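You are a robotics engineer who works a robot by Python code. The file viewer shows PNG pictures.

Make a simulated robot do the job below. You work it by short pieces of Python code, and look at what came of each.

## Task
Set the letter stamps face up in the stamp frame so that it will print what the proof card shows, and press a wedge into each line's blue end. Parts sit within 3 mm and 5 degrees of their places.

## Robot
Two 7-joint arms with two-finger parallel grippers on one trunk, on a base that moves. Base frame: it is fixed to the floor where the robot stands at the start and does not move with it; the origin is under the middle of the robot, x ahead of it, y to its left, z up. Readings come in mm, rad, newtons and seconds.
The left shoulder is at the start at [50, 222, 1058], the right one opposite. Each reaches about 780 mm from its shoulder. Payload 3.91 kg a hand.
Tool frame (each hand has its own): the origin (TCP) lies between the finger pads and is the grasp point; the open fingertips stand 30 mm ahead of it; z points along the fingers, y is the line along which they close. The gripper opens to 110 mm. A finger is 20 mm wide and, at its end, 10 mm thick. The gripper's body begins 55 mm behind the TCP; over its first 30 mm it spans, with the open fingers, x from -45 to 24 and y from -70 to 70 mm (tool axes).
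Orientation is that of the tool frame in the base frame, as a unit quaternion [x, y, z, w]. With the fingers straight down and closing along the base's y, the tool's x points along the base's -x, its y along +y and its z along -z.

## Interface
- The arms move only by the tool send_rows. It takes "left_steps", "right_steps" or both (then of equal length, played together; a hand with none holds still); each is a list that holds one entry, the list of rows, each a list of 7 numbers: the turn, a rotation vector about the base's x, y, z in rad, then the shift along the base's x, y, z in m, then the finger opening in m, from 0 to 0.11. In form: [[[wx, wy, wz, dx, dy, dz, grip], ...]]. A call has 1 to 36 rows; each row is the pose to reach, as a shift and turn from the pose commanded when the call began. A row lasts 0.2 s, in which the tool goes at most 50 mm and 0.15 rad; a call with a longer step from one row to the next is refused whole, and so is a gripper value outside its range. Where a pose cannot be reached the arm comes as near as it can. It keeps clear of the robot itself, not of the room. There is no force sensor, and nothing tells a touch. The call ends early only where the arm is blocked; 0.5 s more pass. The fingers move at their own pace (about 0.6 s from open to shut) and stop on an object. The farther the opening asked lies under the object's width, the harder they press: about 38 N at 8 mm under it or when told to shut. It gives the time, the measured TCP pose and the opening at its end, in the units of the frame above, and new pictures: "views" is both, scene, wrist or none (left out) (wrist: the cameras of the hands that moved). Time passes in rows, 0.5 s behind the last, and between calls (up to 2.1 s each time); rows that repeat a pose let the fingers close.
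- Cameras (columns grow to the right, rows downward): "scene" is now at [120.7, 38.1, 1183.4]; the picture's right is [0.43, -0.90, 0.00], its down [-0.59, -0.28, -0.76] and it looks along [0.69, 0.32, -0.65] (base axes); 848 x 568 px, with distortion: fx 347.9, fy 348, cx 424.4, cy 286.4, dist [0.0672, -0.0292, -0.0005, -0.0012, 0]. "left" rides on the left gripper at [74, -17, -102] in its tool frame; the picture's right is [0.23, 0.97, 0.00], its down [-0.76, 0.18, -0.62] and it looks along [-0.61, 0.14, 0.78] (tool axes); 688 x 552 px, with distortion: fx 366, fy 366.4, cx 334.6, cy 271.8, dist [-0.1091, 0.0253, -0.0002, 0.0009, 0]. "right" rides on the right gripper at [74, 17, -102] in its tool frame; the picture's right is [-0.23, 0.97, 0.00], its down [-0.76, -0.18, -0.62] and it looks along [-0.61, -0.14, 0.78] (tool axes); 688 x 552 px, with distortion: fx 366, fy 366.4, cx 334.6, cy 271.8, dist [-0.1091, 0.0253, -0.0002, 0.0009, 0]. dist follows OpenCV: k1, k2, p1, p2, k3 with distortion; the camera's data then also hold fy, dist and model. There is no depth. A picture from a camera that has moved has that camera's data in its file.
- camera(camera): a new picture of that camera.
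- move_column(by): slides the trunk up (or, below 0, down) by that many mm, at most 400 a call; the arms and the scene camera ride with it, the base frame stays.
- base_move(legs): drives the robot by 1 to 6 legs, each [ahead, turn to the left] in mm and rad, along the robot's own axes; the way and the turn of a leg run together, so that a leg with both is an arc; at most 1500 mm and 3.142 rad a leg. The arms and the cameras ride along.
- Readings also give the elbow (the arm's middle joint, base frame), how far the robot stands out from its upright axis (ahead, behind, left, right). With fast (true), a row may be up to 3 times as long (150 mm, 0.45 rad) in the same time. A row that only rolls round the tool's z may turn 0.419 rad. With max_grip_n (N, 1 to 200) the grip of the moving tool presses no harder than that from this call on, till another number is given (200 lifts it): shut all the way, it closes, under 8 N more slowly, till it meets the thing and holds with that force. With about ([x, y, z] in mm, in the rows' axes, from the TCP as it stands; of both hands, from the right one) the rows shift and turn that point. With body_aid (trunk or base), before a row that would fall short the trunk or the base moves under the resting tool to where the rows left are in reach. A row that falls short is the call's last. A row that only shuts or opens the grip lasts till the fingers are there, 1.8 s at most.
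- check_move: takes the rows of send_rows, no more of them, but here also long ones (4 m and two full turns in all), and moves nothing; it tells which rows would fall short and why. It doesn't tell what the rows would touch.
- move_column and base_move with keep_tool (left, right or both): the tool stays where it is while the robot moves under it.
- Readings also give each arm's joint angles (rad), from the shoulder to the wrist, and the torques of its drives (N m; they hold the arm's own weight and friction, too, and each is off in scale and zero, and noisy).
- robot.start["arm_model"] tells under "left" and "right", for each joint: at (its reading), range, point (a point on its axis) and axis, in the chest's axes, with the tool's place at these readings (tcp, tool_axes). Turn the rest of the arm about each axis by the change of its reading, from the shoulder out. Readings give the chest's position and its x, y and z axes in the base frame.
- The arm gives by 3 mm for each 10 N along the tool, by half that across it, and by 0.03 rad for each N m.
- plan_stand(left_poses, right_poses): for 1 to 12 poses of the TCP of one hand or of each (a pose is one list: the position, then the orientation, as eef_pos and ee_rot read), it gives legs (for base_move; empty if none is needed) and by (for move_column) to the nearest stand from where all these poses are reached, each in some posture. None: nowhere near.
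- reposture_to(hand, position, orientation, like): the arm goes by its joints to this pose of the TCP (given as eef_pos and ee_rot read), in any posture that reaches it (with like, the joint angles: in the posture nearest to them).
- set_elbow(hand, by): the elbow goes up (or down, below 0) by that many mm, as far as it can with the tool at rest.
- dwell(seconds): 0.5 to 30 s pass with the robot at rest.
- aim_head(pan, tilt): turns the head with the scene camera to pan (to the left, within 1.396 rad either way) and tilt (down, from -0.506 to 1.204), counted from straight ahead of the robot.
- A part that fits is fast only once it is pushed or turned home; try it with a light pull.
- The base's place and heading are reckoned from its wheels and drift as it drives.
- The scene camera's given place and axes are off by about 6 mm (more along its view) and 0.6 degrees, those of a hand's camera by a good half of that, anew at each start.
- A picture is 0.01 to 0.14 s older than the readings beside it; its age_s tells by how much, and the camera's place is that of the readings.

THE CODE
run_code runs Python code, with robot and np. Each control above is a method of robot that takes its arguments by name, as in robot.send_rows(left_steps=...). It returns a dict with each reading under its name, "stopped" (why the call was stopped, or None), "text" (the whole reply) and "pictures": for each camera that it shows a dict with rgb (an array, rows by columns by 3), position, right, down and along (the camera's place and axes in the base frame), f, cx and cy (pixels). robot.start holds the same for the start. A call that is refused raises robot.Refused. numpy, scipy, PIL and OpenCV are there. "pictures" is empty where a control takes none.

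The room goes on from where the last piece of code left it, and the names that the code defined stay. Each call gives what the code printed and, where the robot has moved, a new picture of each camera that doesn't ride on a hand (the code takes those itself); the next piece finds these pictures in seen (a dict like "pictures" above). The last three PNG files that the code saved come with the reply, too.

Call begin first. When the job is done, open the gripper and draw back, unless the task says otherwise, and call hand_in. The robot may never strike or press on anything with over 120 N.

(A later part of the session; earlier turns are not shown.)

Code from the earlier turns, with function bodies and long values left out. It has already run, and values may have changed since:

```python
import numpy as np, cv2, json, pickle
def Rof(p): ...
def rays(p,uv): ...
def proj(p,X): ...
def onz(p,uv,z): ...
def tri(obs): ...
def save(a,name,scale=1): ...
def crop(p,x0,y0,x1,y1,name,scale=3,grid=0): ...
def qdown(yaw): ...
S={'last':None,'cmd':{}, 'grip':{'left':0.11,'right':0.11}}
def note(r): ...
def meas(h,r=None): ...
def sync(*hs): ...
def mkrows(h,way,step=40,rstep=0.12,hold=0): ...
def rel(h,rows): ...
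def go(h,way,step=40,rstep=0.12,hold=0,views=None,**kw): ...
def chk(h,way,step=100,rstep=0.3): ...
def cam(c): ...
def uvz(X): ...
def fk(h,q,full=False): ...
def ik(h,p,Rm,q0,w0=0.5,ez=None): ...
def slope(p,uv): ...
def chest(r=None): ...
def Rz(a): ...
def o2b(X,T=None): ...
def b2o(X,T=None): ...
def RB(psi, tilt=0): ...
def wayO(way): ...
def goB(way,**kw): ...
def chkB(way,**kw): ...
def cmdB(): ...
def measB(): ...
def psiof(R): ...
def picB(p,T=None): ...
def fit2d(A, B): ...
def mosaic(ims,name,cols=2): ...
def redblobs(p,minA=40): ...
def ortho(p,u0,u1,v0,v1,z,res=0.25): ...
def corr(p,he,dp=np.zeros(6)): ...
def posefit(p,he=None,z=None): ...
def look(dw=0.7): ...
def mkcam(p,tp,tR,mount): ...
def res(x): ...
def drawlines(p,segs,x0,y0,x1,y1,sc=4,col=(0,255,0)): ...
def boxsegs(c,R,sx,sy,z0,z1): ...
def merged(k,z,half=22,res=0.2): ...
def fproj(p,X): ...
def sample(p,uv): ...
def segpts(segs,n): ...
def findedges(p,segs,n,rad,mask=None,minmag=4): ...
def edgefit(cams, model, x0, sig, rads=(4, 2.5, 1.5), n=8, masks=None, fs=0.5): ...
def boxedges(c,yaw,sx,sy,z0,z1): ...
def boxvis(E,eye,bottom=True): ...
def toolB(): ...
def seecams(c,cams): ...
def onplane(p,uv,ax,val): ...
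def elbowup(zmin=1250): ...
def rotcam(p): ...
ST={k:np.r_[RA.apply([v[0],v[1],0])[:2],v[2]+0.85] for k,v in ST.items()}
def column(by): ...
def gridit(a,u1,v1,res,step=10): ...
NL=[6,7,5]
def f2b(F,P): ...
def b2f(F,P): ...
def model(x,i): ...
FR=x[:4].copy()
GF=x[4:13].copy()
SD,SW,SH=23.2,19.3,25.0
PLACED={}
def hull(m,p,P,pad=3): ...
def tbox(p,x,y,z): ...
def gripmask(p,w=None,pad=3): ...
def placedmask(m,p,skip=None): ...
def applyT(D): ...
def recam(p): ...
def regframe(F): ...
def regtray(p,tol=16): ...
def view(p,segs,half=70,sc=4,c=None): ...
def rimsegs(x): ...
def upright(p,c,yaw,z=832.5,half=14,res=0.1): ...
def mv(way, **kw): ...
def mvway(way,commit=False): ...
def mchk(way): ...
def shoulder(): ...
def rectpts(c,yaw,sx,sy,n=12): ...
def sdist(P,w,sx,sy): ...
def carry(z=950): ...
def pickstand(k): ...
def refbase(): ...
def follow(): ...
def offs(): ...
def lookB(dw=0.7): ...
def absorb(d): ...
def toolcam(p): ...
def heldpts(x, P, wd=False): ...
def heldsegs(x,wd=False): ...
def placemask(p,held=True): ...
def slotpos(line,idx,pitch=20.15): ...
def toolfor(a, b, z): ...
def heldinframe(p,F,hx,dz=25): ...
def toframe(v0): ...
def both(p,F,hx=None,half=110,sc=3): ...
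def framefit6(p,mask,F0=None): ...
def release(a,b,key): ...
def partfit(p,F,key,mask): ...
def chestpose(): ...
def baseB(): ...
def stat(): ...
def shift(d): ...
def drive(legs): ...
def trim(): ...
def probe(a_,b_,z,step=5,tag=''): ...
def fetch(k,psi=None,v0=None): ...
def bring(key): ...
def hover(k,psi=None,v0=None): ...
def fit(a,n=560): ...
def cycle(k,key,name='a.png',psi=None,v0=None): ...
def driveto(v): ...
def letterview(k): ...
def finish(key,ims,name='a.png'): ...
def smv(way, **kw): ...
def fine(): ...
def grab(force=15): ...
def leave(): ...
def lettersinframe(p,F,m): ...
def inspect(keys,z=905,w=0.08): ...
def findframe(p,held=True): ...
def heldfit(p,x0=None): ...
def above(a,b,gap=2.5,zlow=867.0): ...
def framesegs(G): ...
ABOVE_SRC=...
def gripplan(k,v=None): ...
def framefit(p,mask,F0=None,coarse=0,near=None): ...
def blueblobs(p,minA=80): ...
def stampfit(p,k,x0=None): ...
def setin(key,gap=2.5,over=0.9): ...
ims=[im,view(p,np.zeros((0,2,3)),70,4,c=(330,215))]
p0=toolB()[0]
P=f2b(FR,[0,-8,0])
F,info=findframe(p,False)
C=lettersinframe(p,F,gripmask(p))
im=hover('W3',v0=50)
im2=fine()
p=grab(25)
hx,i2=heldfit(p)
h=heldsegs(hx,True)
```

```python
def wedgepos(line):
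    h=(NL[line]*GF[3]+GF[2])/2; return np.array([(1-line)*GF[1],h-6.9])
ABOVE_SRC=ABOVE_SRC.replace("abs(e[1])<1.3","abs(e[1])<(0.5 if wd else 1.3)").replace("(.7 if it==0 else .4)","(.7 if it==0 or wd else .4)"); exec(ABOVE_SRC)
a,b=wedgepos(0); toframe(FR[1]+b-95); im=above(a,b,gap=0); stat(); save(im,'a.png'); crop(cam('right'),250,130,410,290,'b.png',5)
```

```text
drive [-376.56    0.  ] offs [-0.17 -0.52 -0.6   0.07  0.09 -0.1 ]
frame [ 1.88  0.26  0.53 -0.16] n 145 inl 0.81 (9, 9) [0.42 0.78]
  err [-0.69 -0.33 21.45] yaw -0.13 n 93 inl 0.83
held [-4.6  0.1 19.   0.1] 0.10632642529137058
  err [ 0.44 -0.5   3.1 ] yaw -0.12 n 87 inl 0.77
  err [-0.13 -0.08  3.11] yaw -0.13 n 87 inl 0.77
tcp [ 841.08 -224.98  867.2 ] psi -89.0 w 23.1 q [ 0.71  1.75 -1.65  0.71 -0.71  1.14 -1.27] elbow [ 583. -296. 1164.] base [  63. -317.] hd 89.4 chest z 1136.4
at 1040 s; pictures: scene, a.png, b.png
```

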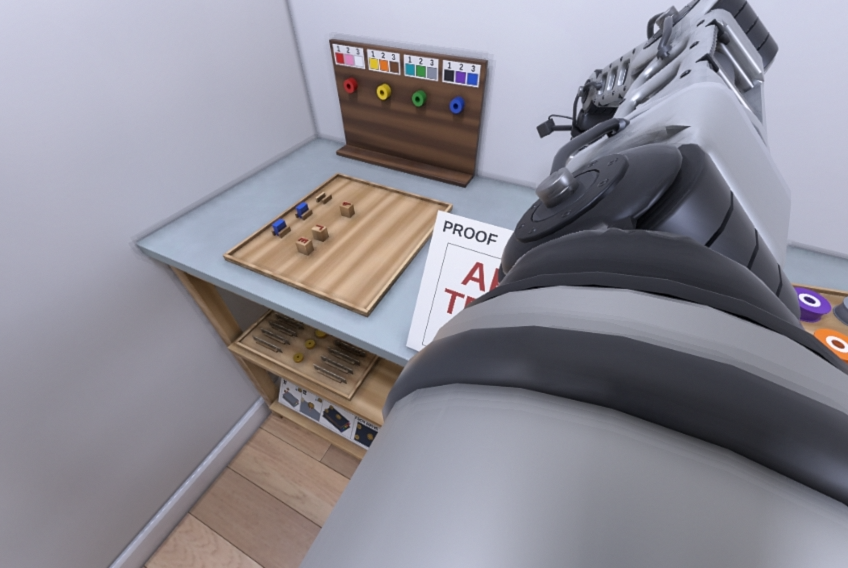

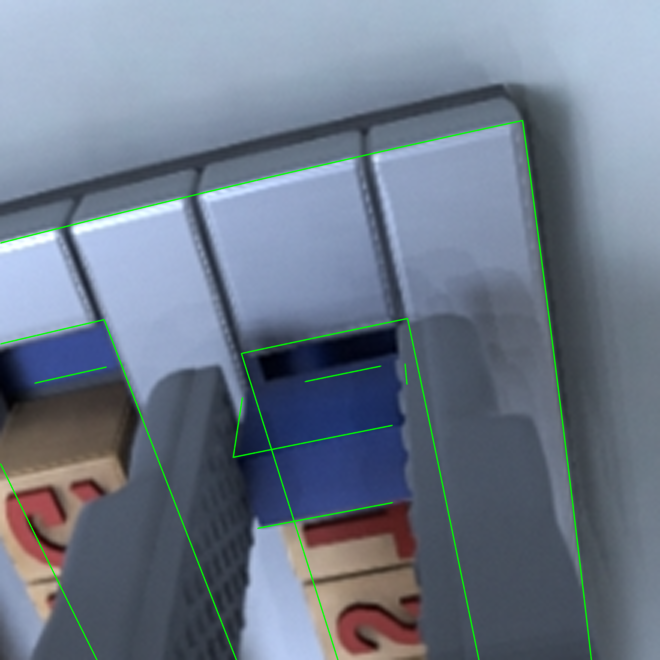

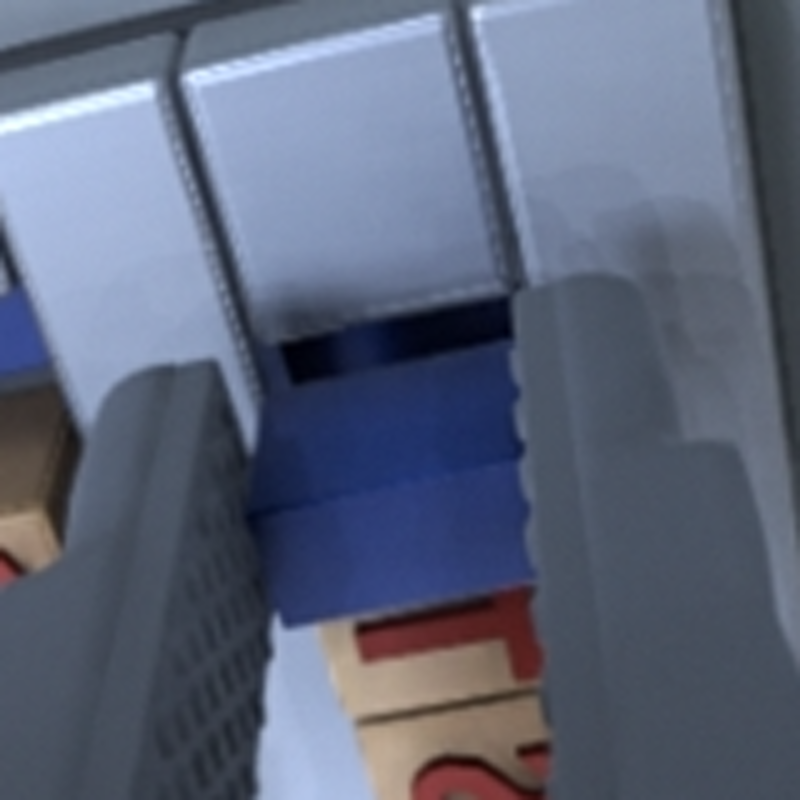

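```python
ims=[]
for z in (860,856,853.5,851.5,849.5,847.5):
    p,F,e,hx=probe(a,b,z,3); print('      true z %.1f  reading %.1f'%(z+e[2],measB()[0][2])); ims.append(view(p,np.zeros((0,2,3)),60,4,c=(330,215)))
    if e[2]>3.5: break
mosaic(ims,'a.png',3)
```

```text
z 860 err [-0.1  -0.22 -1.34] inl 0.76 held [-4.75  0.52] w 23.1
      true z 858.7  reading 860.2
    z 856 err [-0.16 -0.54 -1.26] inl 0.78 held [-4.82  2.46] w 23.1
      true z 854.7  reading 854.9
    z 853.5 err [-0.46 -0.06 -1.28] inl 0.76 held [-4.89  0.2 ] w 23.1
      true z 852.2  reading 853.3
    z 851.5 err [-0.5  -0.04  0.42] inl 0.73 held [-4.89  0.17] w 23.1
      true z 851.9  reading 852.9
    z 849.5 err [-0.08  0.36  0.54] inl 0.80 held [-4.89  0.17] w 23.1
      true z 850.0  reading 852.9
large err (array([-0.33,  0.72,  6.22]), array([ 0.  , -0.  , -0.01]))
    z 847.5 err [ 0.09 -0.5  -0.97] inl 0.97 held [-4.9   0.17] w 23.1
      true z 846.5  reading 852.9
at 1047 s; pictures: scene, a.png
```

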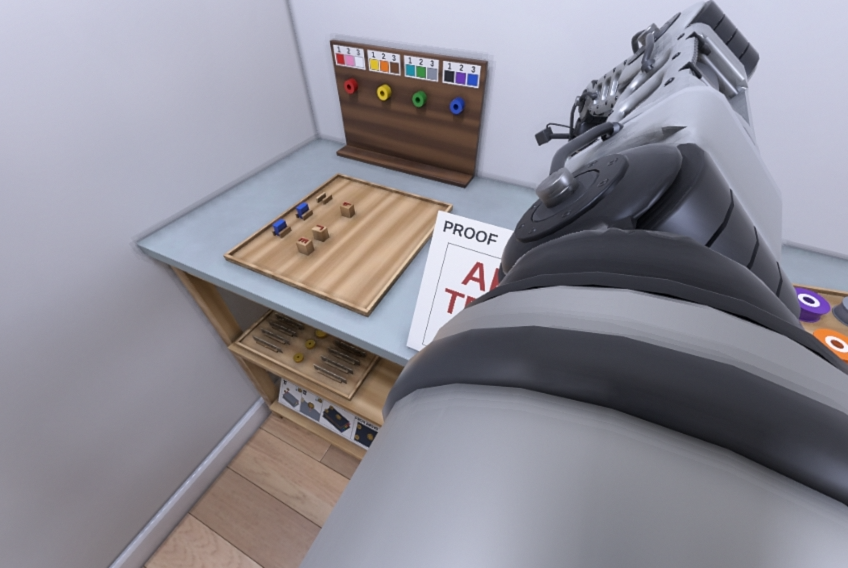

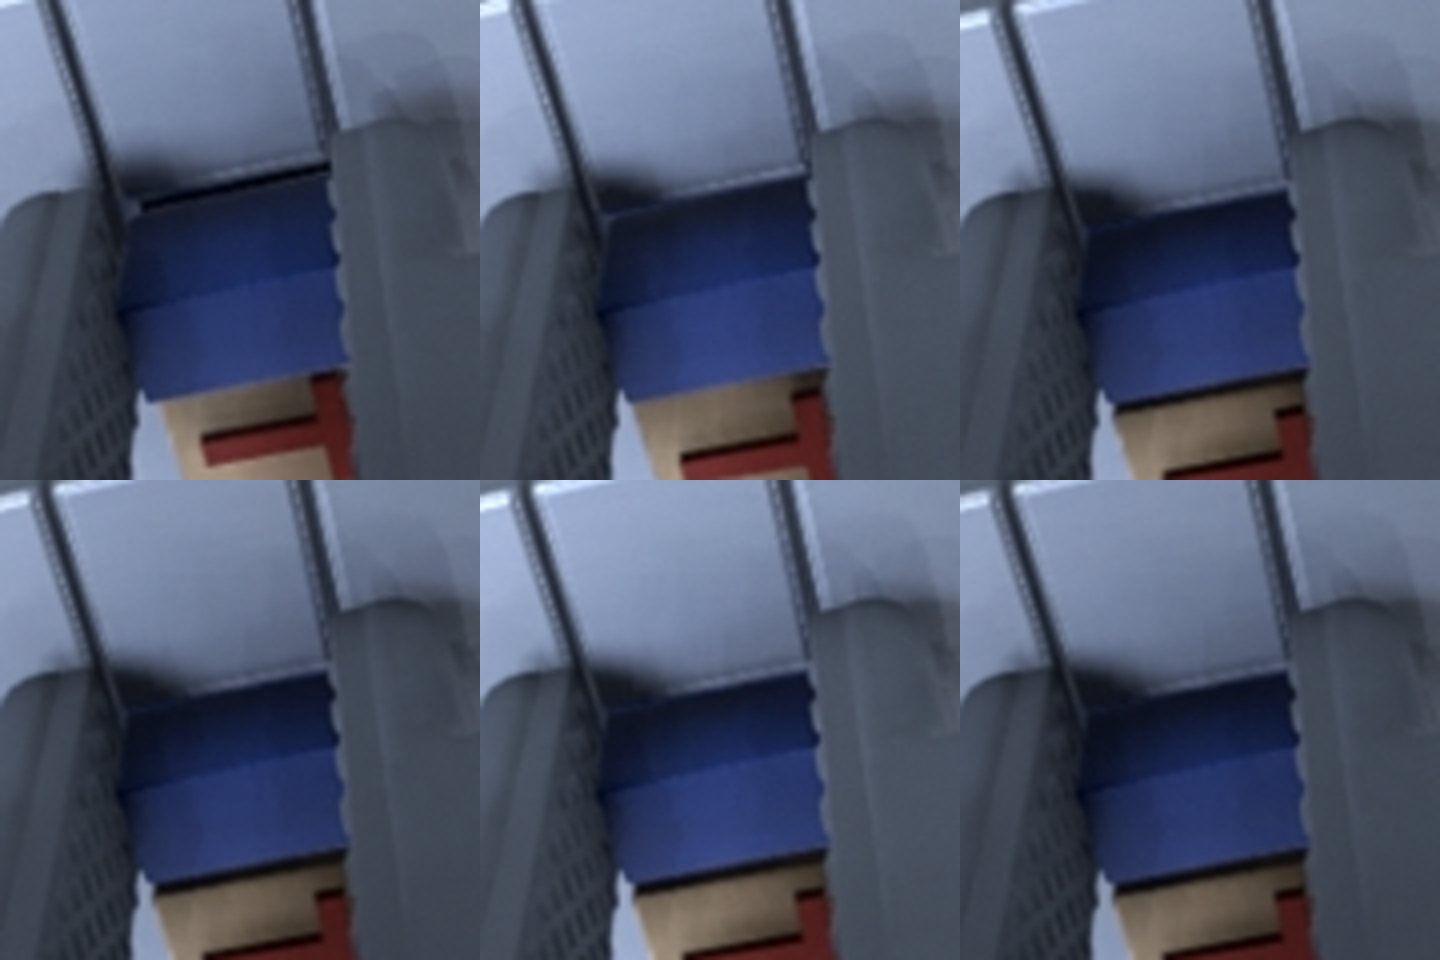

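```python
def imshift(p,q,box=(200,60,420,170)):
    x0,y0,x1,y1=box; A=p['rgb'][y0:y1,x0:x1].mean(-1).astype(np.float32); B=q['rgb'][y0:y1,x0:x1].mean(-1).astype(np.float32)
    M=np.eye(2,3,dtype=np.float32); _,M=cv2.findTransformECC(A,B,M,cv2.MOTION_TRANSLATION,(3,100,1e-5),None,5); return M[:,2]
ims=[]; ref=None
for z in (847.5,845,843,849,852.5,854,855.5,857):
    mv([(toolfor(a,b,z),None,None,2)]); p=lookB(); ref=ref or p
    print(z,'reading %.1f'%measB()[0][2],'picture shift',imshift(ref,p),'held',heldfit(p,S['hx'])[0],S['last']['right_width'],np.array(S['last']['right_joint torques'])); ims.append(view(p,np.zeros((0,2,3)),60,3,c=(330,215)))
mosaic(ims,'a.png',4)
```

```text
large err (array([-0.23,  0.72,  6.22]), array([ 0.  , -0.  , -0.01]))
847.5 reading 852.9 picture shift [ 0. -0.] held [-4.91  0.1  19.    0.19] 23.1 [-0.1   9.65  0.54 -2.49 -0.19 -0.99  0.11]
large err (array([-0.33,  0.62,  8.72]), array([ 0.01, -0.  , -0.01]))
845 reading 852.8 picture shift [0.03 0.01] held [-4.9   0.1  19.    0.15] 23.1 [-0.7   8.62 -0.5  -1.31 -0.29 -0.55  0.1 ]
large err (array([-0.33,  0.62, 10.62]), array([ 0.01, -0.  , -0.01]))
843 reading 852.8 picture shift [-0.05  0.11] held [-4.93  0.1  19.    0.11] 23.1 [-1.27  7.53 -1.11 -0.97 -0.64 -0.63  0.14]
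849 reading 852.8 picture shift [0.04 0.14] held [-4.92  0.1  19.    0.08] 23.1 [ 0.01 10.09  0.88 -2.47 -0.06 -0.28  0.08]
852.5 reading 852.8 picture shift [0.09 0.11] held [-4.91  0.1  19.    0.09] 23.1 [ 0.34 11.94  1.52 -3.22  0.02 -0.12  0.05]
854 reading 853.9 picture shift [ 0.08 -0.78] held [-4.88  0.1  19.    0.21] 23.1 [ 0.46 12.9   1.68 -3.55  0.04 -0.06  0.06]
855.5 reading 854.7 picture shift [-0.01 -1.94] held [-4.86  0.1  19.    0.31] 23.1 [ 0.5  13.01  1.76 -3.62  0.03 -0.05  0.05]
857 reading 855.9 picture shift [-0.15 -2.91] held [-4.82  0.1  19.    2.6 ] 23.1 [ 0.56 13.07  1.74 -3.68  0.04 -0.07  0.06]
at 1057 s; pictures: scene, a.png
```

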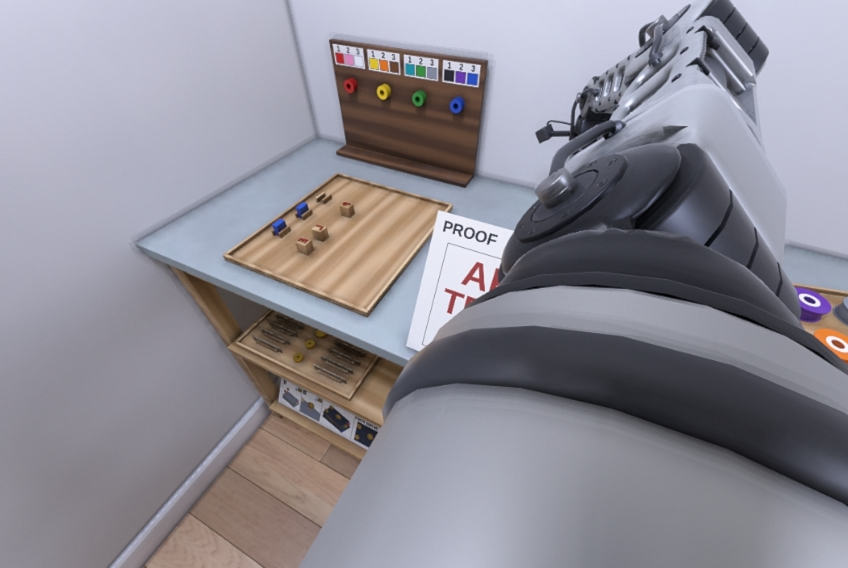

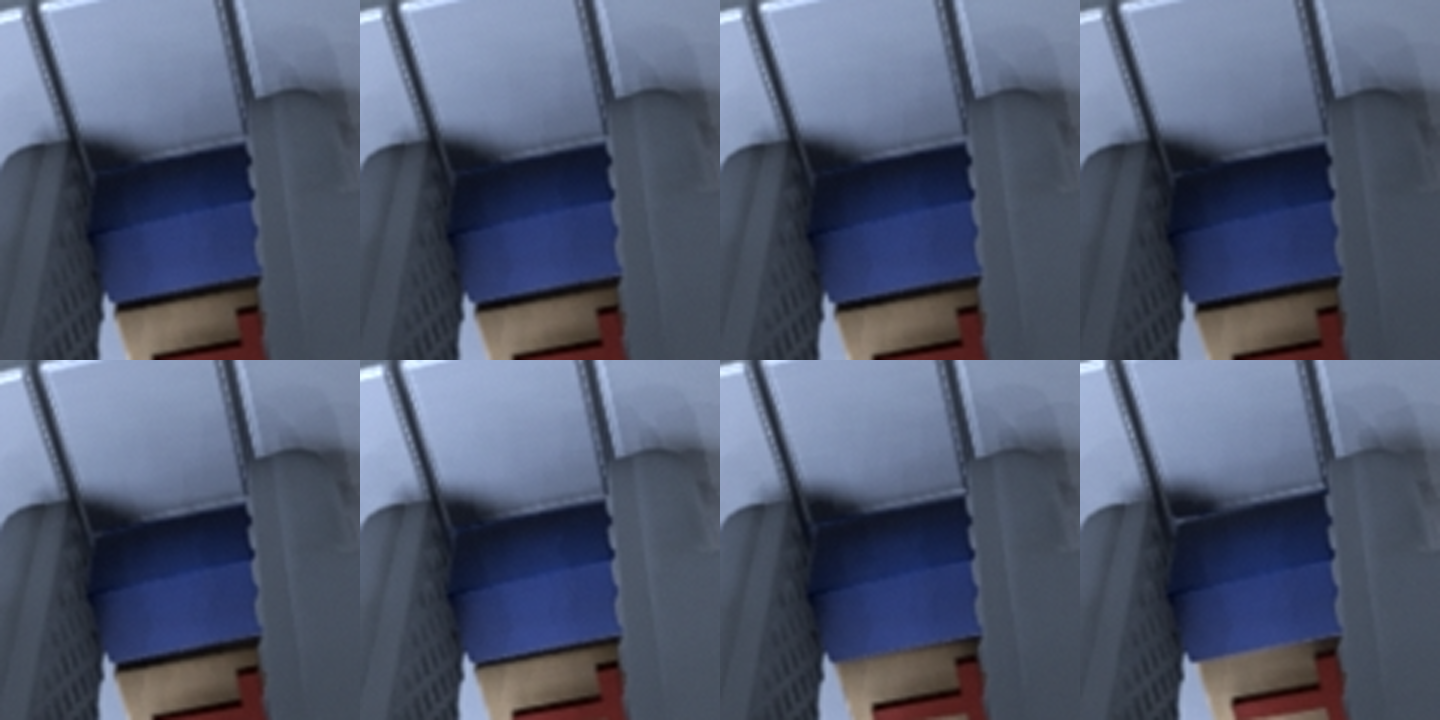

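```python
def wrench(t0):
    L=S['last']; x,R,pts,axs=fk('right',L['right_joint angles'],True); x=x+R@[0,0,30]
    J=np.cross(axs,(x-pts)/1000); dt=np.array(L['right_joint torques'])-t0
    f,res,_,_=np.linalg.lstsq(J,dt,rcond=None); fz=J[:,2]@dt/(J[:,2]@J[:,2]); return f,fz
def torq(): return np.array(S['last']['right_joint torques'])
mv([(toolfor(a,b,859),None,None,3),(toolfor(a,b,854.5),None,None,2)]); ref=None; lookB(); t0=torq()
mv([(None,None,0.0)],hold=2,max_grip_n=45); print(S['last']['right_width'])
for z in (850,845,840,835,830,825,820):
    try: mv([(toolfor(a,b,z),None,None,2)])
    except RuntimeError as e: print(e); break
    p=lookB(); ref=ref or p; f,fz=wrench(t0)
    print(z,'reading %.1f'%measB()[0][2],'shift',imshift(ref,p),'held',heldfit(p,S['hx'])[0][[0,3]],'force',f,'fz %.1f'%fz)
    if abs(fz)>36: break
save(view(p,np.zeros((0,2,3)),80,4,c=(330,215)),'a.png')
```

```text
22.8
850 reading 853.4 shift [ 0. -0.] held [-4.93  0.08] force [-0.25 -0.83 -6.54] fz -5.8
large err (array([ 0.87, -0.28,  9.22]), array([ 0.01, -0.  , -0.01]))
845 reading 853.4 shift [-0.06 -0.04] held [-4.94  0.11] force [ -2.17  -2.57 -15.32] fz -12.1
large err (array([ 0.97, -0.38, 14.22]), array([ 0.01, -0.  , -0.01]))
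840 reading 853.4 shift [-0.08 -0.04] held [-4.92  0.07] force [ -4.3   -4.34 -24.21] fz -18.5
large err (array([ 0.97, -0.48, 18.82]), array([ 0.01, -0.  , -0.01]))
835 reading 852.9 shift [-0.37  0.38] held [-5.12  0.01] force [ -5.13  -6.19 -32.4 ] fz -24.7
large err (array([ 0.97, -1.98, 22.12]), array([ 0.01, -0.  , -0.01]))
830 reading 851.2 shift [-0.55  1.14] held [-6.09 -0.18] force [ -5.74  -8.32 -39.08] fz -29.3
large err (array([ 1.17, -1.88, 26.92]), array([ 0.01,  0.  , -0.01]))
825 reading 851.1 shift [-0.63  1.16] held [-6.11 -0.19] force [ -5.76 -11.16 -46.17] fz -34.1
large err (array([ 1.17, -1.98, 31.92]), array([ 0.01, -0.  , -0.01]))
820 reading 851.1 shift [-0.69  1.1 ] held [-6.09 -0.23] force [ -8.9  -10.43 -55.12] fz -41.9
at 1070 s; pictures: scene, a.png
```

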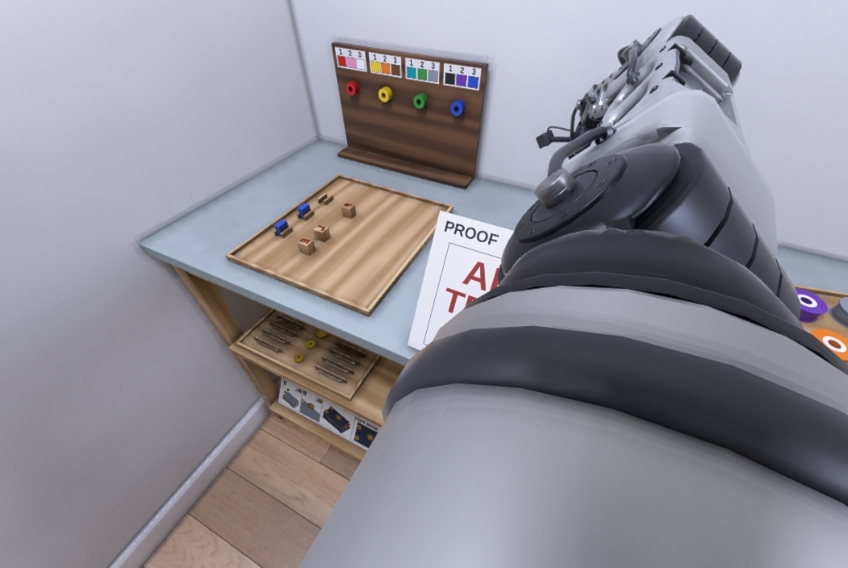

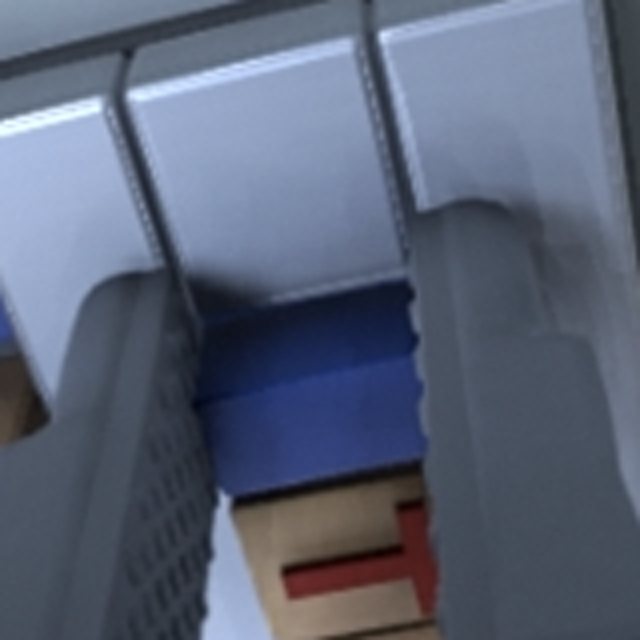

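```python
ims=[]
for z in (835,848,851,852.5,854,855.5):
    mv([(toolfor(a,b,z),None,None,3)]); p=lookB(); f,fz=wrench(t0)
    print(z,'reading %.1f'%measB()[0][2],'shift',imshift(ref,p),'held',heldfit(p,S['hx'])[0][[0,3]],'force',f,'fz %.1f'%fz); ims.append(view(p,np.zeros((0,2,3)),60,4,c=(330,215)))
mosaic(ims,'a.png',3)
```

```text
large err (array([ 1.27, -1.88, 16.92]), array([ 0.01,  0.  , -0.01]))
835 reading 851.1 shift [-0.57  1.1 ] held [-6.1  -0.21] force [ -4.02  -6.17 -28.59] fz -21.5
848 reading 851.1 shift [-0.27  1.06] held [-6.1  -0.19] force [ 0.15 -1.4  -5.13] fz -4.1
851 reading 850.1 shift [0.02 0.02] held [-6.06 -0.12] force [ 0.76 -0.7  -0.67] fz -0.5
852.5 reading 852.4 shift [-0.07 -0.88] held [-5.99 -0.01] force [ 0.11 -0.57 -1.09] fz -0.7
854 reading 853.6 shift [-0.17 -1.81] held [-5.97  0.05] force [-0.05 -0.46 -0.88] fz -0.5
855.5 reading 855.3 shift [-0.28 -3.56] held [-5.87  0.17] force [ 0.2  -0.77 -1.8 ] fz -1.3
at 1079 s; pictures: scene, a.png
```

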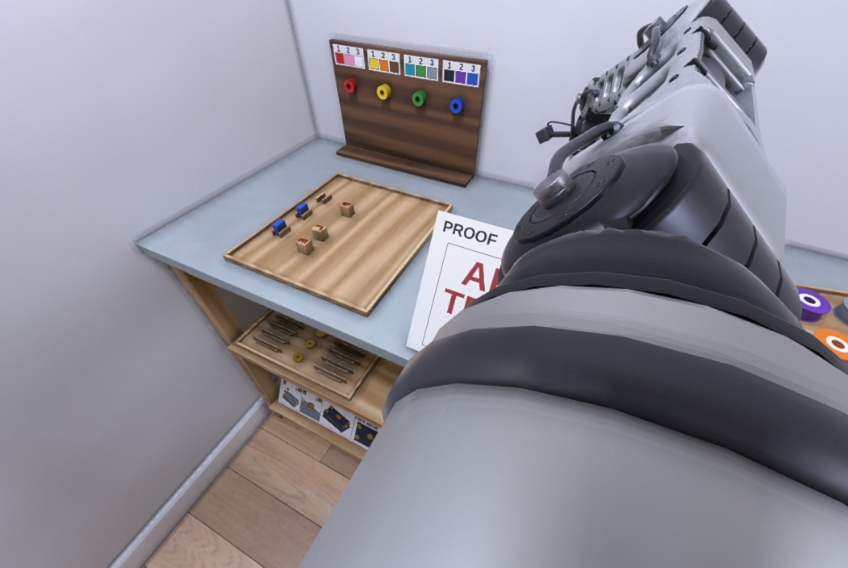

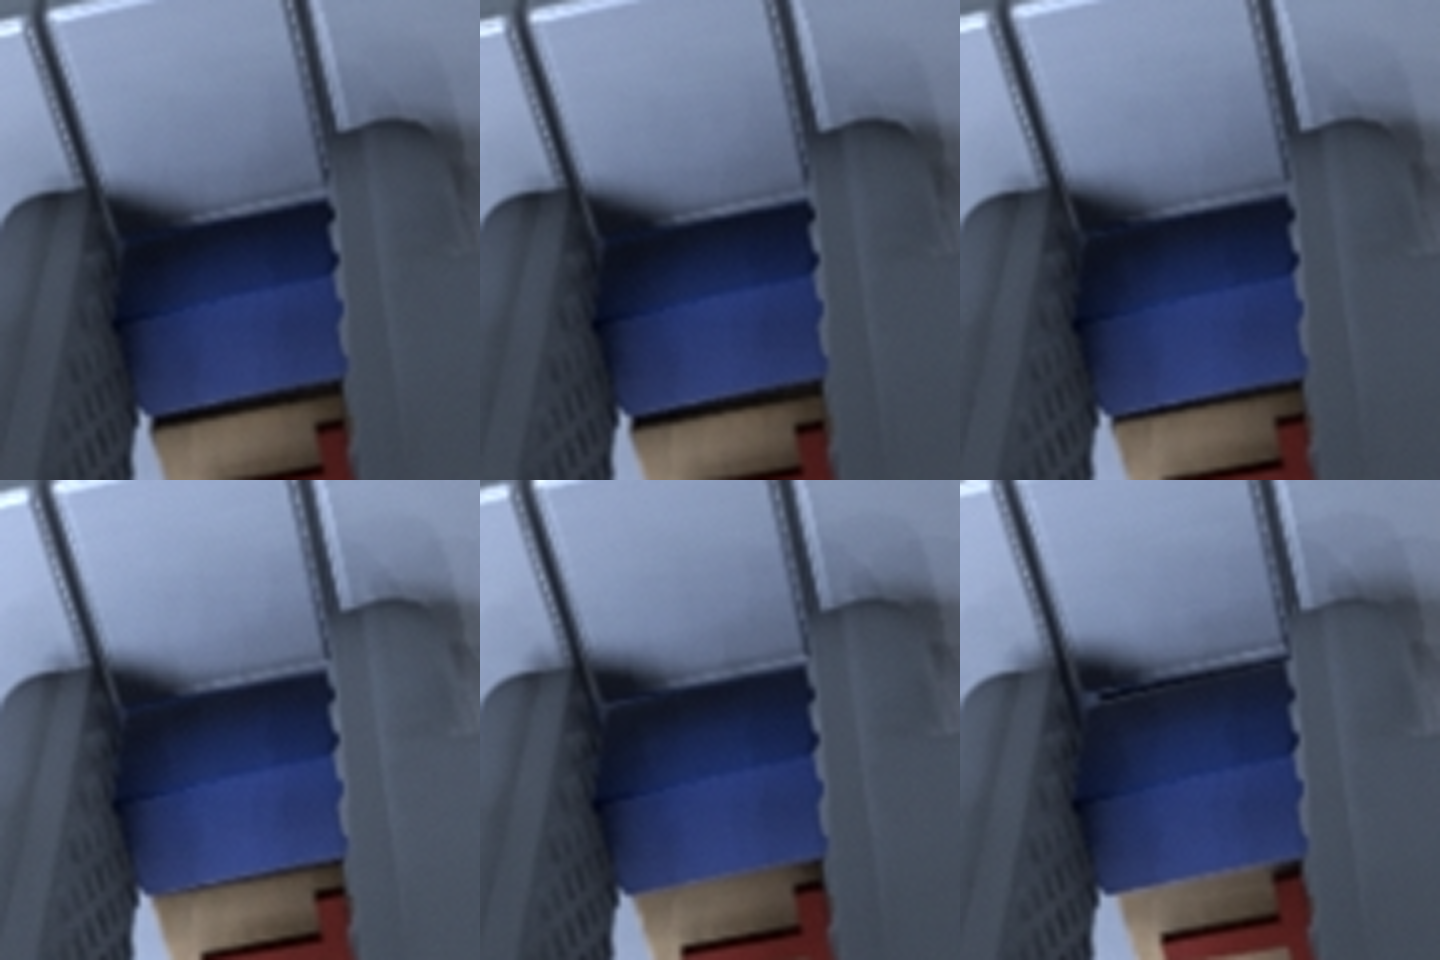

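```python
mv([(toolfor(a,b,848.5),None,None,2)],hold=1); lookB(); mv([(toolfor(a,b,850.3),None,None,2)])
release(a,b,(0,6)); 
def survey(line,poses=((-6,25,885),(-6,-25,890),(-30,0,895))):
    a,b=wedgepos(line); out=[]
    for da,db,z in poses:
        P=f2b(FR,[a+da,b+db,0]); smv([([P[0],P[1],z],-90+FR[2],0.09)]); out.append(lookB())
    return out
p0=toolB()[0]; mv([([p0[0],p0[1],890],None)])
SV=survey(0,((-10,22,885),(-10,-35,885),(-50,-10,890)))
def wedgefit(SV,line):
    a,b=wedgepos(line); s1=slotpos(line,NL[line]-1); s2=slotpos(line,NL[line]-2); fs=framesegs(GF); Fs=[]; ms=[]
    for p in SV: Fs.append(framefit(p,placemask(p,False))[0]); ms.append(gripmask(p))
    def f(x,i):
        return f2b(Fs[i],np.concatenate([boxedges(x[:2],x[2],23.7,11.8,0,x[3])[:4],boxedges(x[4:6],x[6],SD,SW,0,x[7])[:4]]))
    x,info=edgefit(SV,f,[a,b,0,14.3,s1[0],s1[1]-.4,0,13.9],[1,1,1,2,1,1,1,2],rads=(3,2,1.5),n=10,masks=ms)
    print('wedge off',x[:2]-[a,b],'yaw %.1f top %.2f'%(x[2],x[3]),'| last stamp off',x[4:6]-s1,'top %.2f'%x[7],info)
    return [view(p,f(x,i),60,4) for i,p in enumerate(SV)]
mosaic(wedgefit(SV,0),'a.png',3)
```

```text
wedge off [-0.45 -0.15] yaw 1.3 top 15.39 | last stamp off [-0.46 -1.  ] top 14.10 {'n': 225, 'of': 240, 'med': 0.3466301587654249, 'inl': 0.8044444444444444}
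at 1089 s; pictures: scene, a.png
```

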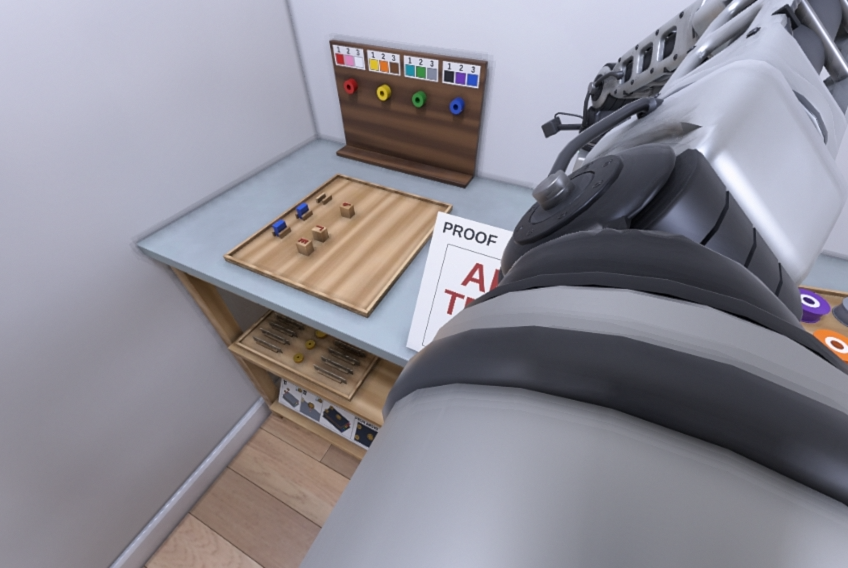

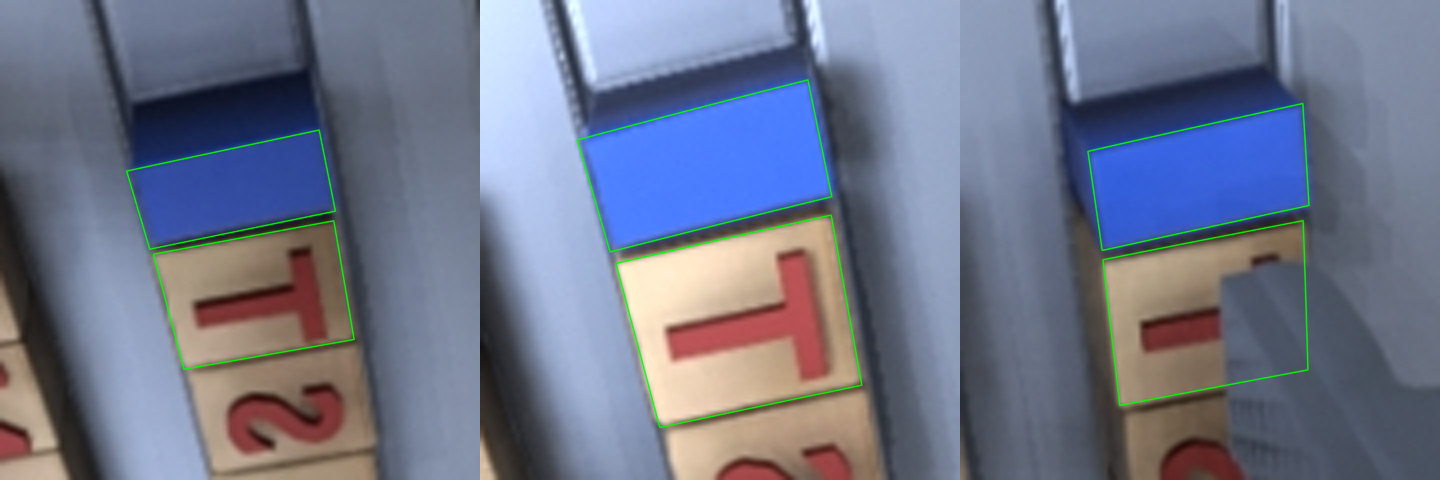

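```python
def tiltlook(P,psi,tilt):
    way=[(b2o(P)-S['DP'],Rz(S['T'][0])*RB(psi,tilt)*S['DR'].inv(),0.09)]
    t=chk('right',way)
    if not t.startswith('every'): print(t); return None
    go('right',way); S['psi']=psi; p=lookB(); stat(); return p
a,b=wedgepos(0); SV2=[]
smv([(np.r_[f2b(FR,[0,b,0])[:2],915],-90)])
for (da,db,z),psi,tilt in [((-10,15,885),-90,-28),((-25,10,890),-45,-28),((-30,-8,888),-10,-28)]:
    p=tiltlook(np.r_[f2b(FR,[a+da,b+db,0])[:2],z],psi,tilt)
    if p is not None: SV2.append(p)
mv([(np.r_[f2b(FR,[0,b,0])[:2],920],-50)]); mv([(None,-90)])
mosaic(wedgefit(SV+SV2,0),'a.png',3)
```

```text
tcp [ 830.59 -214.73  883.4 ] psi -90.0 w 89.7 q [ 0.39  1.56 -0.9   0.61 -1.56  1.55 -0.95] elbow [ 584. -257. 1127.] base [  62. -318.] hd 89.4 chest z 1139.5
tcp [ 815.6  -219.62  889.8 ] psi -45.4 w 89.7 q [ 0.3   1.96 -1.27  1.32 -1.42  0.93 -1.25] elbow [ 568. -293. 1231.] base [  62. -318.] hd 89.4 chest z 1139.5
tcp [ 810.78 -238.13  887.5 ] psi -10.2 w 89.7 q [ 0.41  2.11 -1.52  1.54 -1.52  0.49 -1.68] elbow [ 549. -326. 1265.] base [  62. -319.] hd 89.4 chest z 1139.0
wedge off [-0.16 -0.49] yaw 1.4 top 14.43 | last stamp off [-0.42 -1.16] top 13.90 {'n': 458, 'of': 480, 'med': 0.4522156757695911, 'inl': 0.7270742358078602}
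at 1099 s; pictures: scene, a.png
```

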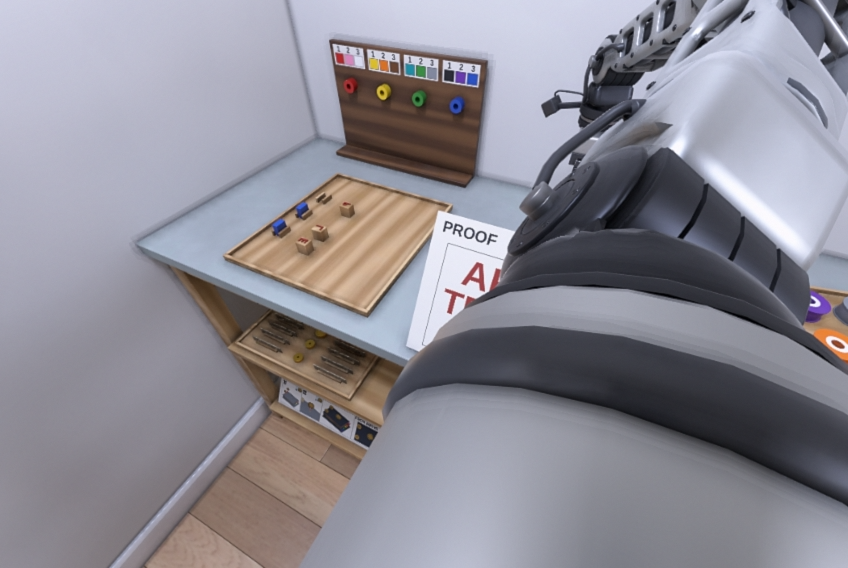

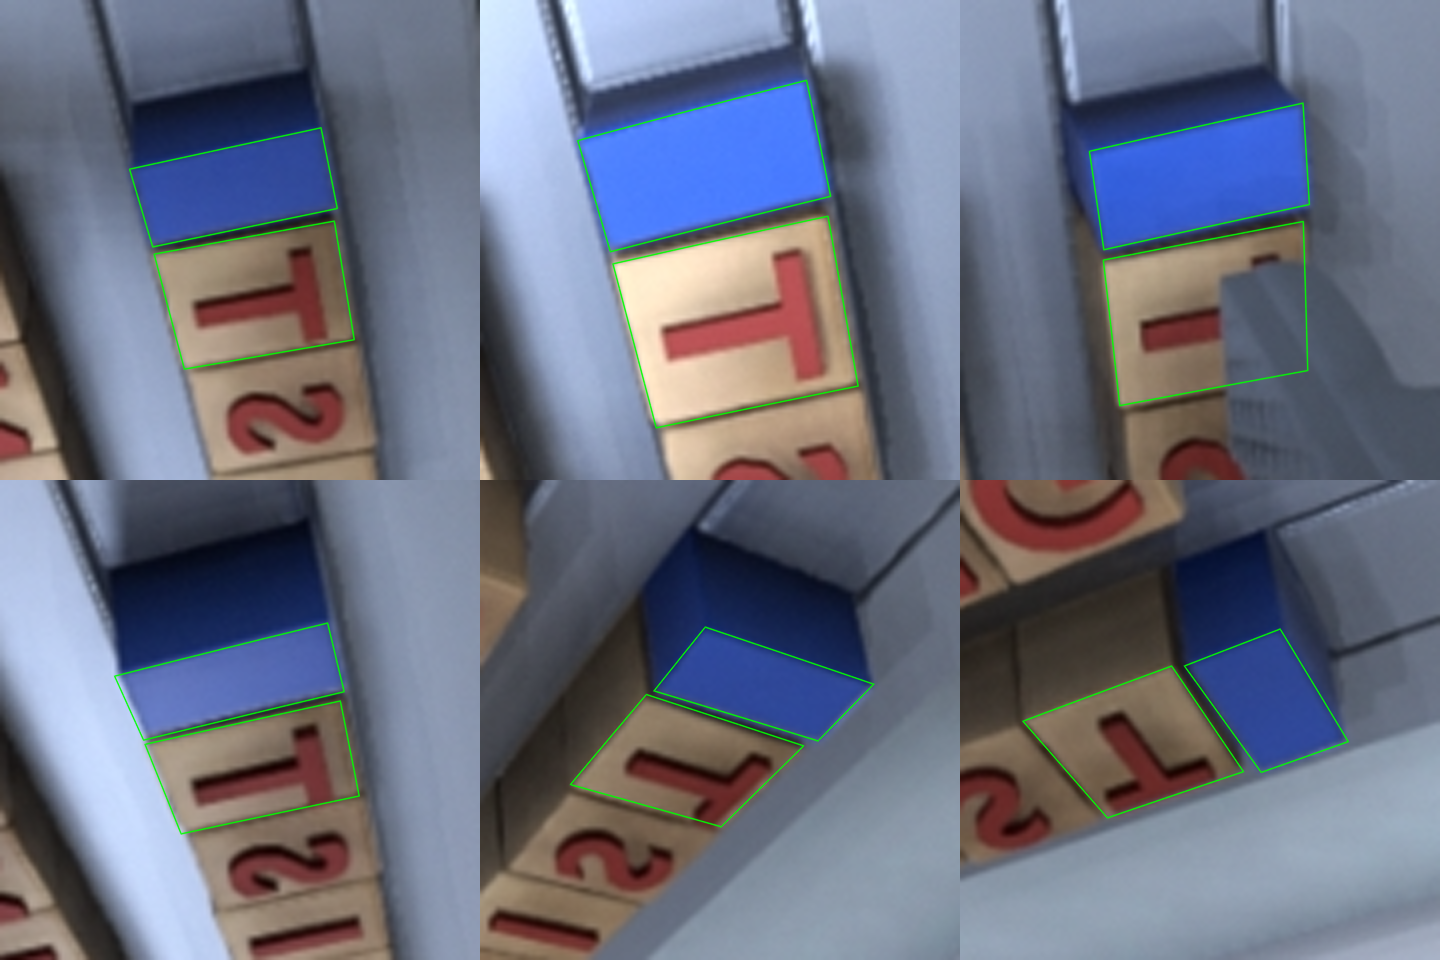

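```python
def locate(line,z=885,w=0.032):
    a,b=wedgepos(line); S['hx']=np.array([-5.,0.1,19.,0]); ps=-90+FR[2]
    smv([(toolfor(a,b,z+12),ps,w),(toolfor(a,b,z),ps,w,6)],max_grip_n=200); p=lookB(); F,info=framefit(p,placemask(p,False))
    e=heldinframe(p,F,S['hx'],0)[:2]-[a,b]; print('locate',e,F[3]-FR[3],info['inl'])
    assert np.linalg.norm(e)<3
    applyT(np.r_[0,Rz(np.radians(FR[2])).apply([e[0],e[1],0])[:2]]); return a,b
def presstop(line,F=25):
    a,b=locate(line); mv([(None,None,0.0)],hold=2,max_grip_n=10)
    mv([(toolfor(a,b+0.5,872),None,None,6),(toolfor(a,b+0.5,866),None,None,3)]); lookB(); t0=torq(); ref=None
    for z in (861,856,851,847,843):
        mv([(toolfor(a,b+0.5,z),None,None,2)]); p=lookB(); ref=ref or p; f,fz=wrench(t0)
        print('  ',z,'reading %.1f'%measB()[0][2],'shift',imshift(ref,p),'force',f)
        if abs(f[2])>F: break
    mv([(toolfor(a,b+0.5,866),None,None,4),(toolfor(a,b+0.5,890),None,None,8)])
    return view(p,np.zeros((0,2,3)),80,3,c=(330,215))
im=presstop(0)
a,b=locate(0); mv([(toolfor(a,b-0.4,868),None,None,8),(toolfor(a,b-0.4,853),None,None,4)]); mv([(None,None,0.0)],hold=3,max_grip_n=6); S['held']='W3'
ref=lookB(); t0=torq(); print(S['last']['right_width'],heldfit(ref,S['hx'])[0]); ims=[im]
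for z in (855,857):
    mv([(toolfor(a,b-0.4,z),None,None,1)]); p=lookB(); print(z,'reading %.1f'%measB()[0][2],imshift(ref,p),heldfit(p,S['hx'])[0],wrench(t0)[0])
mosaic([im,view(ref,np.zeros((0,2,3)),60,4,c=(330,215)),view(p,np.zeros((0,2,3)),60,4,c=(330,215))],'a.png',3)
```

```text
locate [-0.16  0.63] 1.2345186125119199 0.8202247191011236
   861 reading 863.3 shift [-0.  0.] force [-0.58 -2.53 -6.84]
large err (array([ 0.3 , -1.29,  8.12]), array([ 0.01, -0.  , -0.01]))
   856 reading 863.3 shift [-0.41  0.17] force [ -2.07  -3.37 -14.67]
large err (array([ 0.4 , -1.39, 13.12]), array([ 0.01, -0.  , -0.01]))
   851 reading 863.3 shift [-0.71  0.38] force [ -3.6   -4.87 -22.98]
large err (array([ 0.5 , -1.49, 17.12]), array([ 0.01, -0.  , -0.01]))
   847 reading 863.3 shift [-1.09  0.5 ] force [ -4.27  -6.47 -29.84]
locate [-0.13 -0.18] 2.260283490059237 0.8222222222222222
23.7 [-5.58  0.1  19.    0.08]
855 reading 852.2 [-0.03 -0.02] [-5.58  0.1  19.    0.09] [ 0.88 -0.91  4.18]
857 reading 855.6 [-0.97 -3.57] [-5.43  0.1  19.    0.66] [-0.02 -0.63 -0.98]
at 1123 s; pictures: scene, a.png
```

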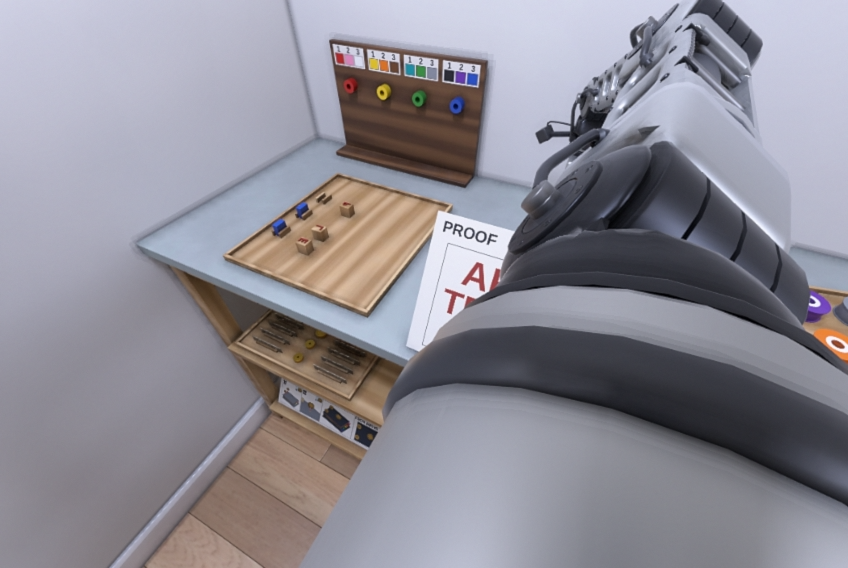

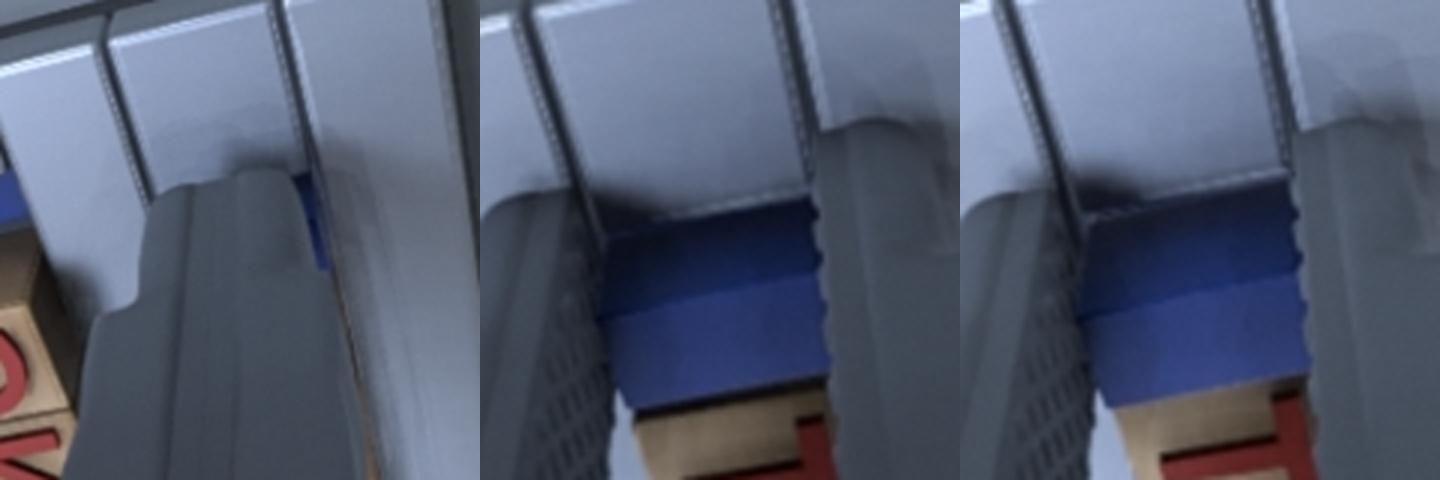

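```python
def reseat(line,z0):
    a,b=wedgepos(line); p0=toolB()[0]
    mv([([p0[0],p0[1],z0-2],None,None,2)],hold=1); mv([([p0[0],p0[1],z0-0.3],None,None,2)]); mv([(None,None,0.032)],hold=1); mv([([p0[0],p0[1],880],None,None,8)])
def pulltest(line,steps=(1,2,3,4),z0=853.5):
    a,b=locate(line); mv([(toolfor(a,b-0.4,868),None,None,8),(toolfor(a,b-0.4,z0),None,None,4)]); pre=lookB(); t0=torq()
    mv([(None,None,0.0)],hold=3,max_grip_n=6); S['held']='W'; ref=lookB()
    print('   on closing: hand shift',imshift(pre,ref),'wedge shift',imshift(pre,ref,(310,195,345,235)),'force',wrench(t0)[0]); moved=False
    for d in steps:
        mv([(toolfor(a,b-0.4,z0+d),None,None,1)]); p=lookB(); sh=imshift(ref,p); print('   pull',d,'hand shift',sh,'wedge in hand',imshift(ref,p,(310,200,345,225)),'force',wrench(t0)[0])
        if abs(sh[1])>0.8: moved=True; break
    return moved,z0
reseat(0,853); print('no press from above'); pulltest(0); reseat(0,853.5)
print('again, no press'); pulltest(0); reseat(0,853.5)
im=presstop(0); print('pressed from above'); m,z0=pulltest(0); reseat(0,853.5)
```

```text
no press from above
locate [ 0.02 -0.4 ] 2.6835212321525432 0.8333333333333334
   on closing: hand shift [-0.02 -0.12] wedge shift [ 9.69 -2.06] force [ 0.21 -0.38 -1.08]
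   pull 1 hand shift [-0.03 -0.81] wedge in hand [-0.89 -1.01] force [ 0.12 -0.44 -0.86]
again, no press
locate [-0.09  0.23] 2.0347220371554613 0.8222222222222222
   on closing: hand shift [0.16 0.14] wedge shift [ 6.83 -1.27] force [-0.38  0.32  0.39]
   pull 1 hand shift [-0.01 -0.89] wedge in hand [-0.78 -0.99] force [-0.32  0.19  0.21]
locate [-0.09 -0.06] 1.077114947641121 0.8202247191011236
   861 reading 863.3 shift [-0.  0.] force [-0.92 -1.6  -6.37]
large err (array([ 2.06, -1.08,  8.12]), array([ 0.01, -0.  , -0.01]))
   856 reading 863.3 shift [-0.36  0.24] force [ -2.49  -2.83 -14.79]
large err (array([ 2.06, -1.18, 13.12]), array([ 0.01, -0.  , -0.01]))
   851 reading 863.3 shift [-0.64  0.49] force [ -3.36  -4.71 -23.17]
large err (array([ 2.26, -1.28, 17.12]), array([ 0.01, -0.  , -0.01]))
   847 reading 863.3 shift [-0.99  0.56] force [ -4.49  -5.85 -29.7 ]
pressed from above
locate [ 0.14 -0.04] 1.7790564297122273 0.8202247191011236
   on closing: hand shift [0.46 0.05] wedge shift [ 6.13 -1.16] force [ 0.35 -0.58  0.37]
   pull 1 hand shift [ 0.1  -0.81] wedge in hand [-0.3  -0.91] force [ 0.19 -0.38  0.42]
at 1173 s; pictures: scene
```

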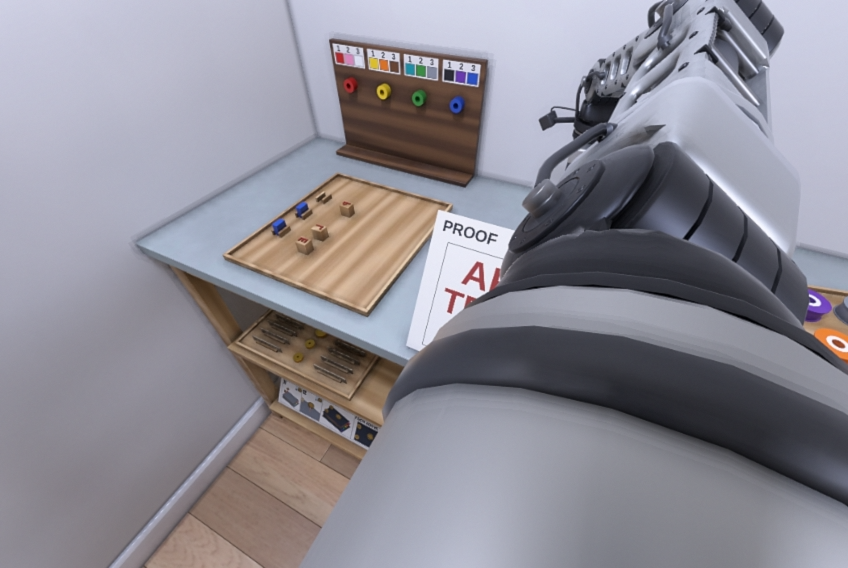

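```python
def pulltest(line,steps=(1,2,3,4),z0=853.5):
    a,b=locate(line); mv([(toolfor(a,b-0.4,868),None,None,8),(toolfor(a,b-0.4,z0),None,None,4)]); pre=lookB(); t0=torq()
    mv([(None,None,0.0)],hold=3,max_grip_n=8); S['held']='W'; ref=lookB(); ims=[view(ref,np.zeros((0,2,3)),50,4,c=(330,215))]
    print('   closed: width',S['last']['right_width'],'held x %.2f'%heldfit(ref,S['hx'])[0][0],'force',wrench(t0)[0])
    for d in steps:
        mv([(toolfor(a,b-0.4,z0+d),None,None,1)]); p=lookB(); sh=imshift(ref,p); print('   pull',d,'hand shift',sh,'held x %.2f'%heldfit(p,S['hx'])[0][0],'force',wrench(t0)[0]); ims.append(view(p,np.zeros((0,2,3)),50,4,c=(330,215)))
    return ims
im=presstop(0,F=33); ims=pulltest(0,(1,2,3.5)); reseat(0,853.5); mosaic(ims,'a.png',4)
```

```text
locate [-0.31 -0.16] 1.4341395944284159 0.8314606741573034
   861 reading 863.4 shift [-0.  0.] force [ 0.36 -4.06 -8.71]
large err (array([ 1.27, -0.63,  8.22]), array([ 0.  ,  0.  , -0.01]))
   856 reading 863.4 shift [-0.39  0.42] force [ -0.65  -4.8  -14.5 ]
large err (array([ 1.47, -0.73, 13.22]), array([ 0.01, -0.  , -0.01]))
   851 reading 863.4 shift [-0.77  0.59] force [ -2.33  -6.61 -23.18]
large err (array([ 1.57, -0.93, 17.22]), array([ 0.01, -0.  , -0.01]))
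   847 reading 863.4 shift [-1.28  0.67] force [ -4.37  -6.03 -29.46]
large err (array([ 1.67, -1.03, 21.22]), array([ 0.01, -0.  , -0.02]))
   843 reading 864.2 shift [-1.68  0.71] force [ -5.07  -7.14 -36.61]
locate [0.56 0.92] 2.447765723057273 0.8314606741573034
   closed: width 23.6 held x -5.60 force [ 0.12 -0.28 -0.55]
   pull 1 hand shift [-1.27 -4.04] held x -5.48 force [-0.03 -0.4  -0.63]
   pull 2 hand shift [-1.19 -3.9 ] held x -5.49 force [ 0.1  -0.01 -0.28]
   pull 3.5 hand shift [-1.2  -4.88] held x -5.45 force [ 0.1  -0.13 -0.33]
at 1204 s; pictures: scene, a.png
```

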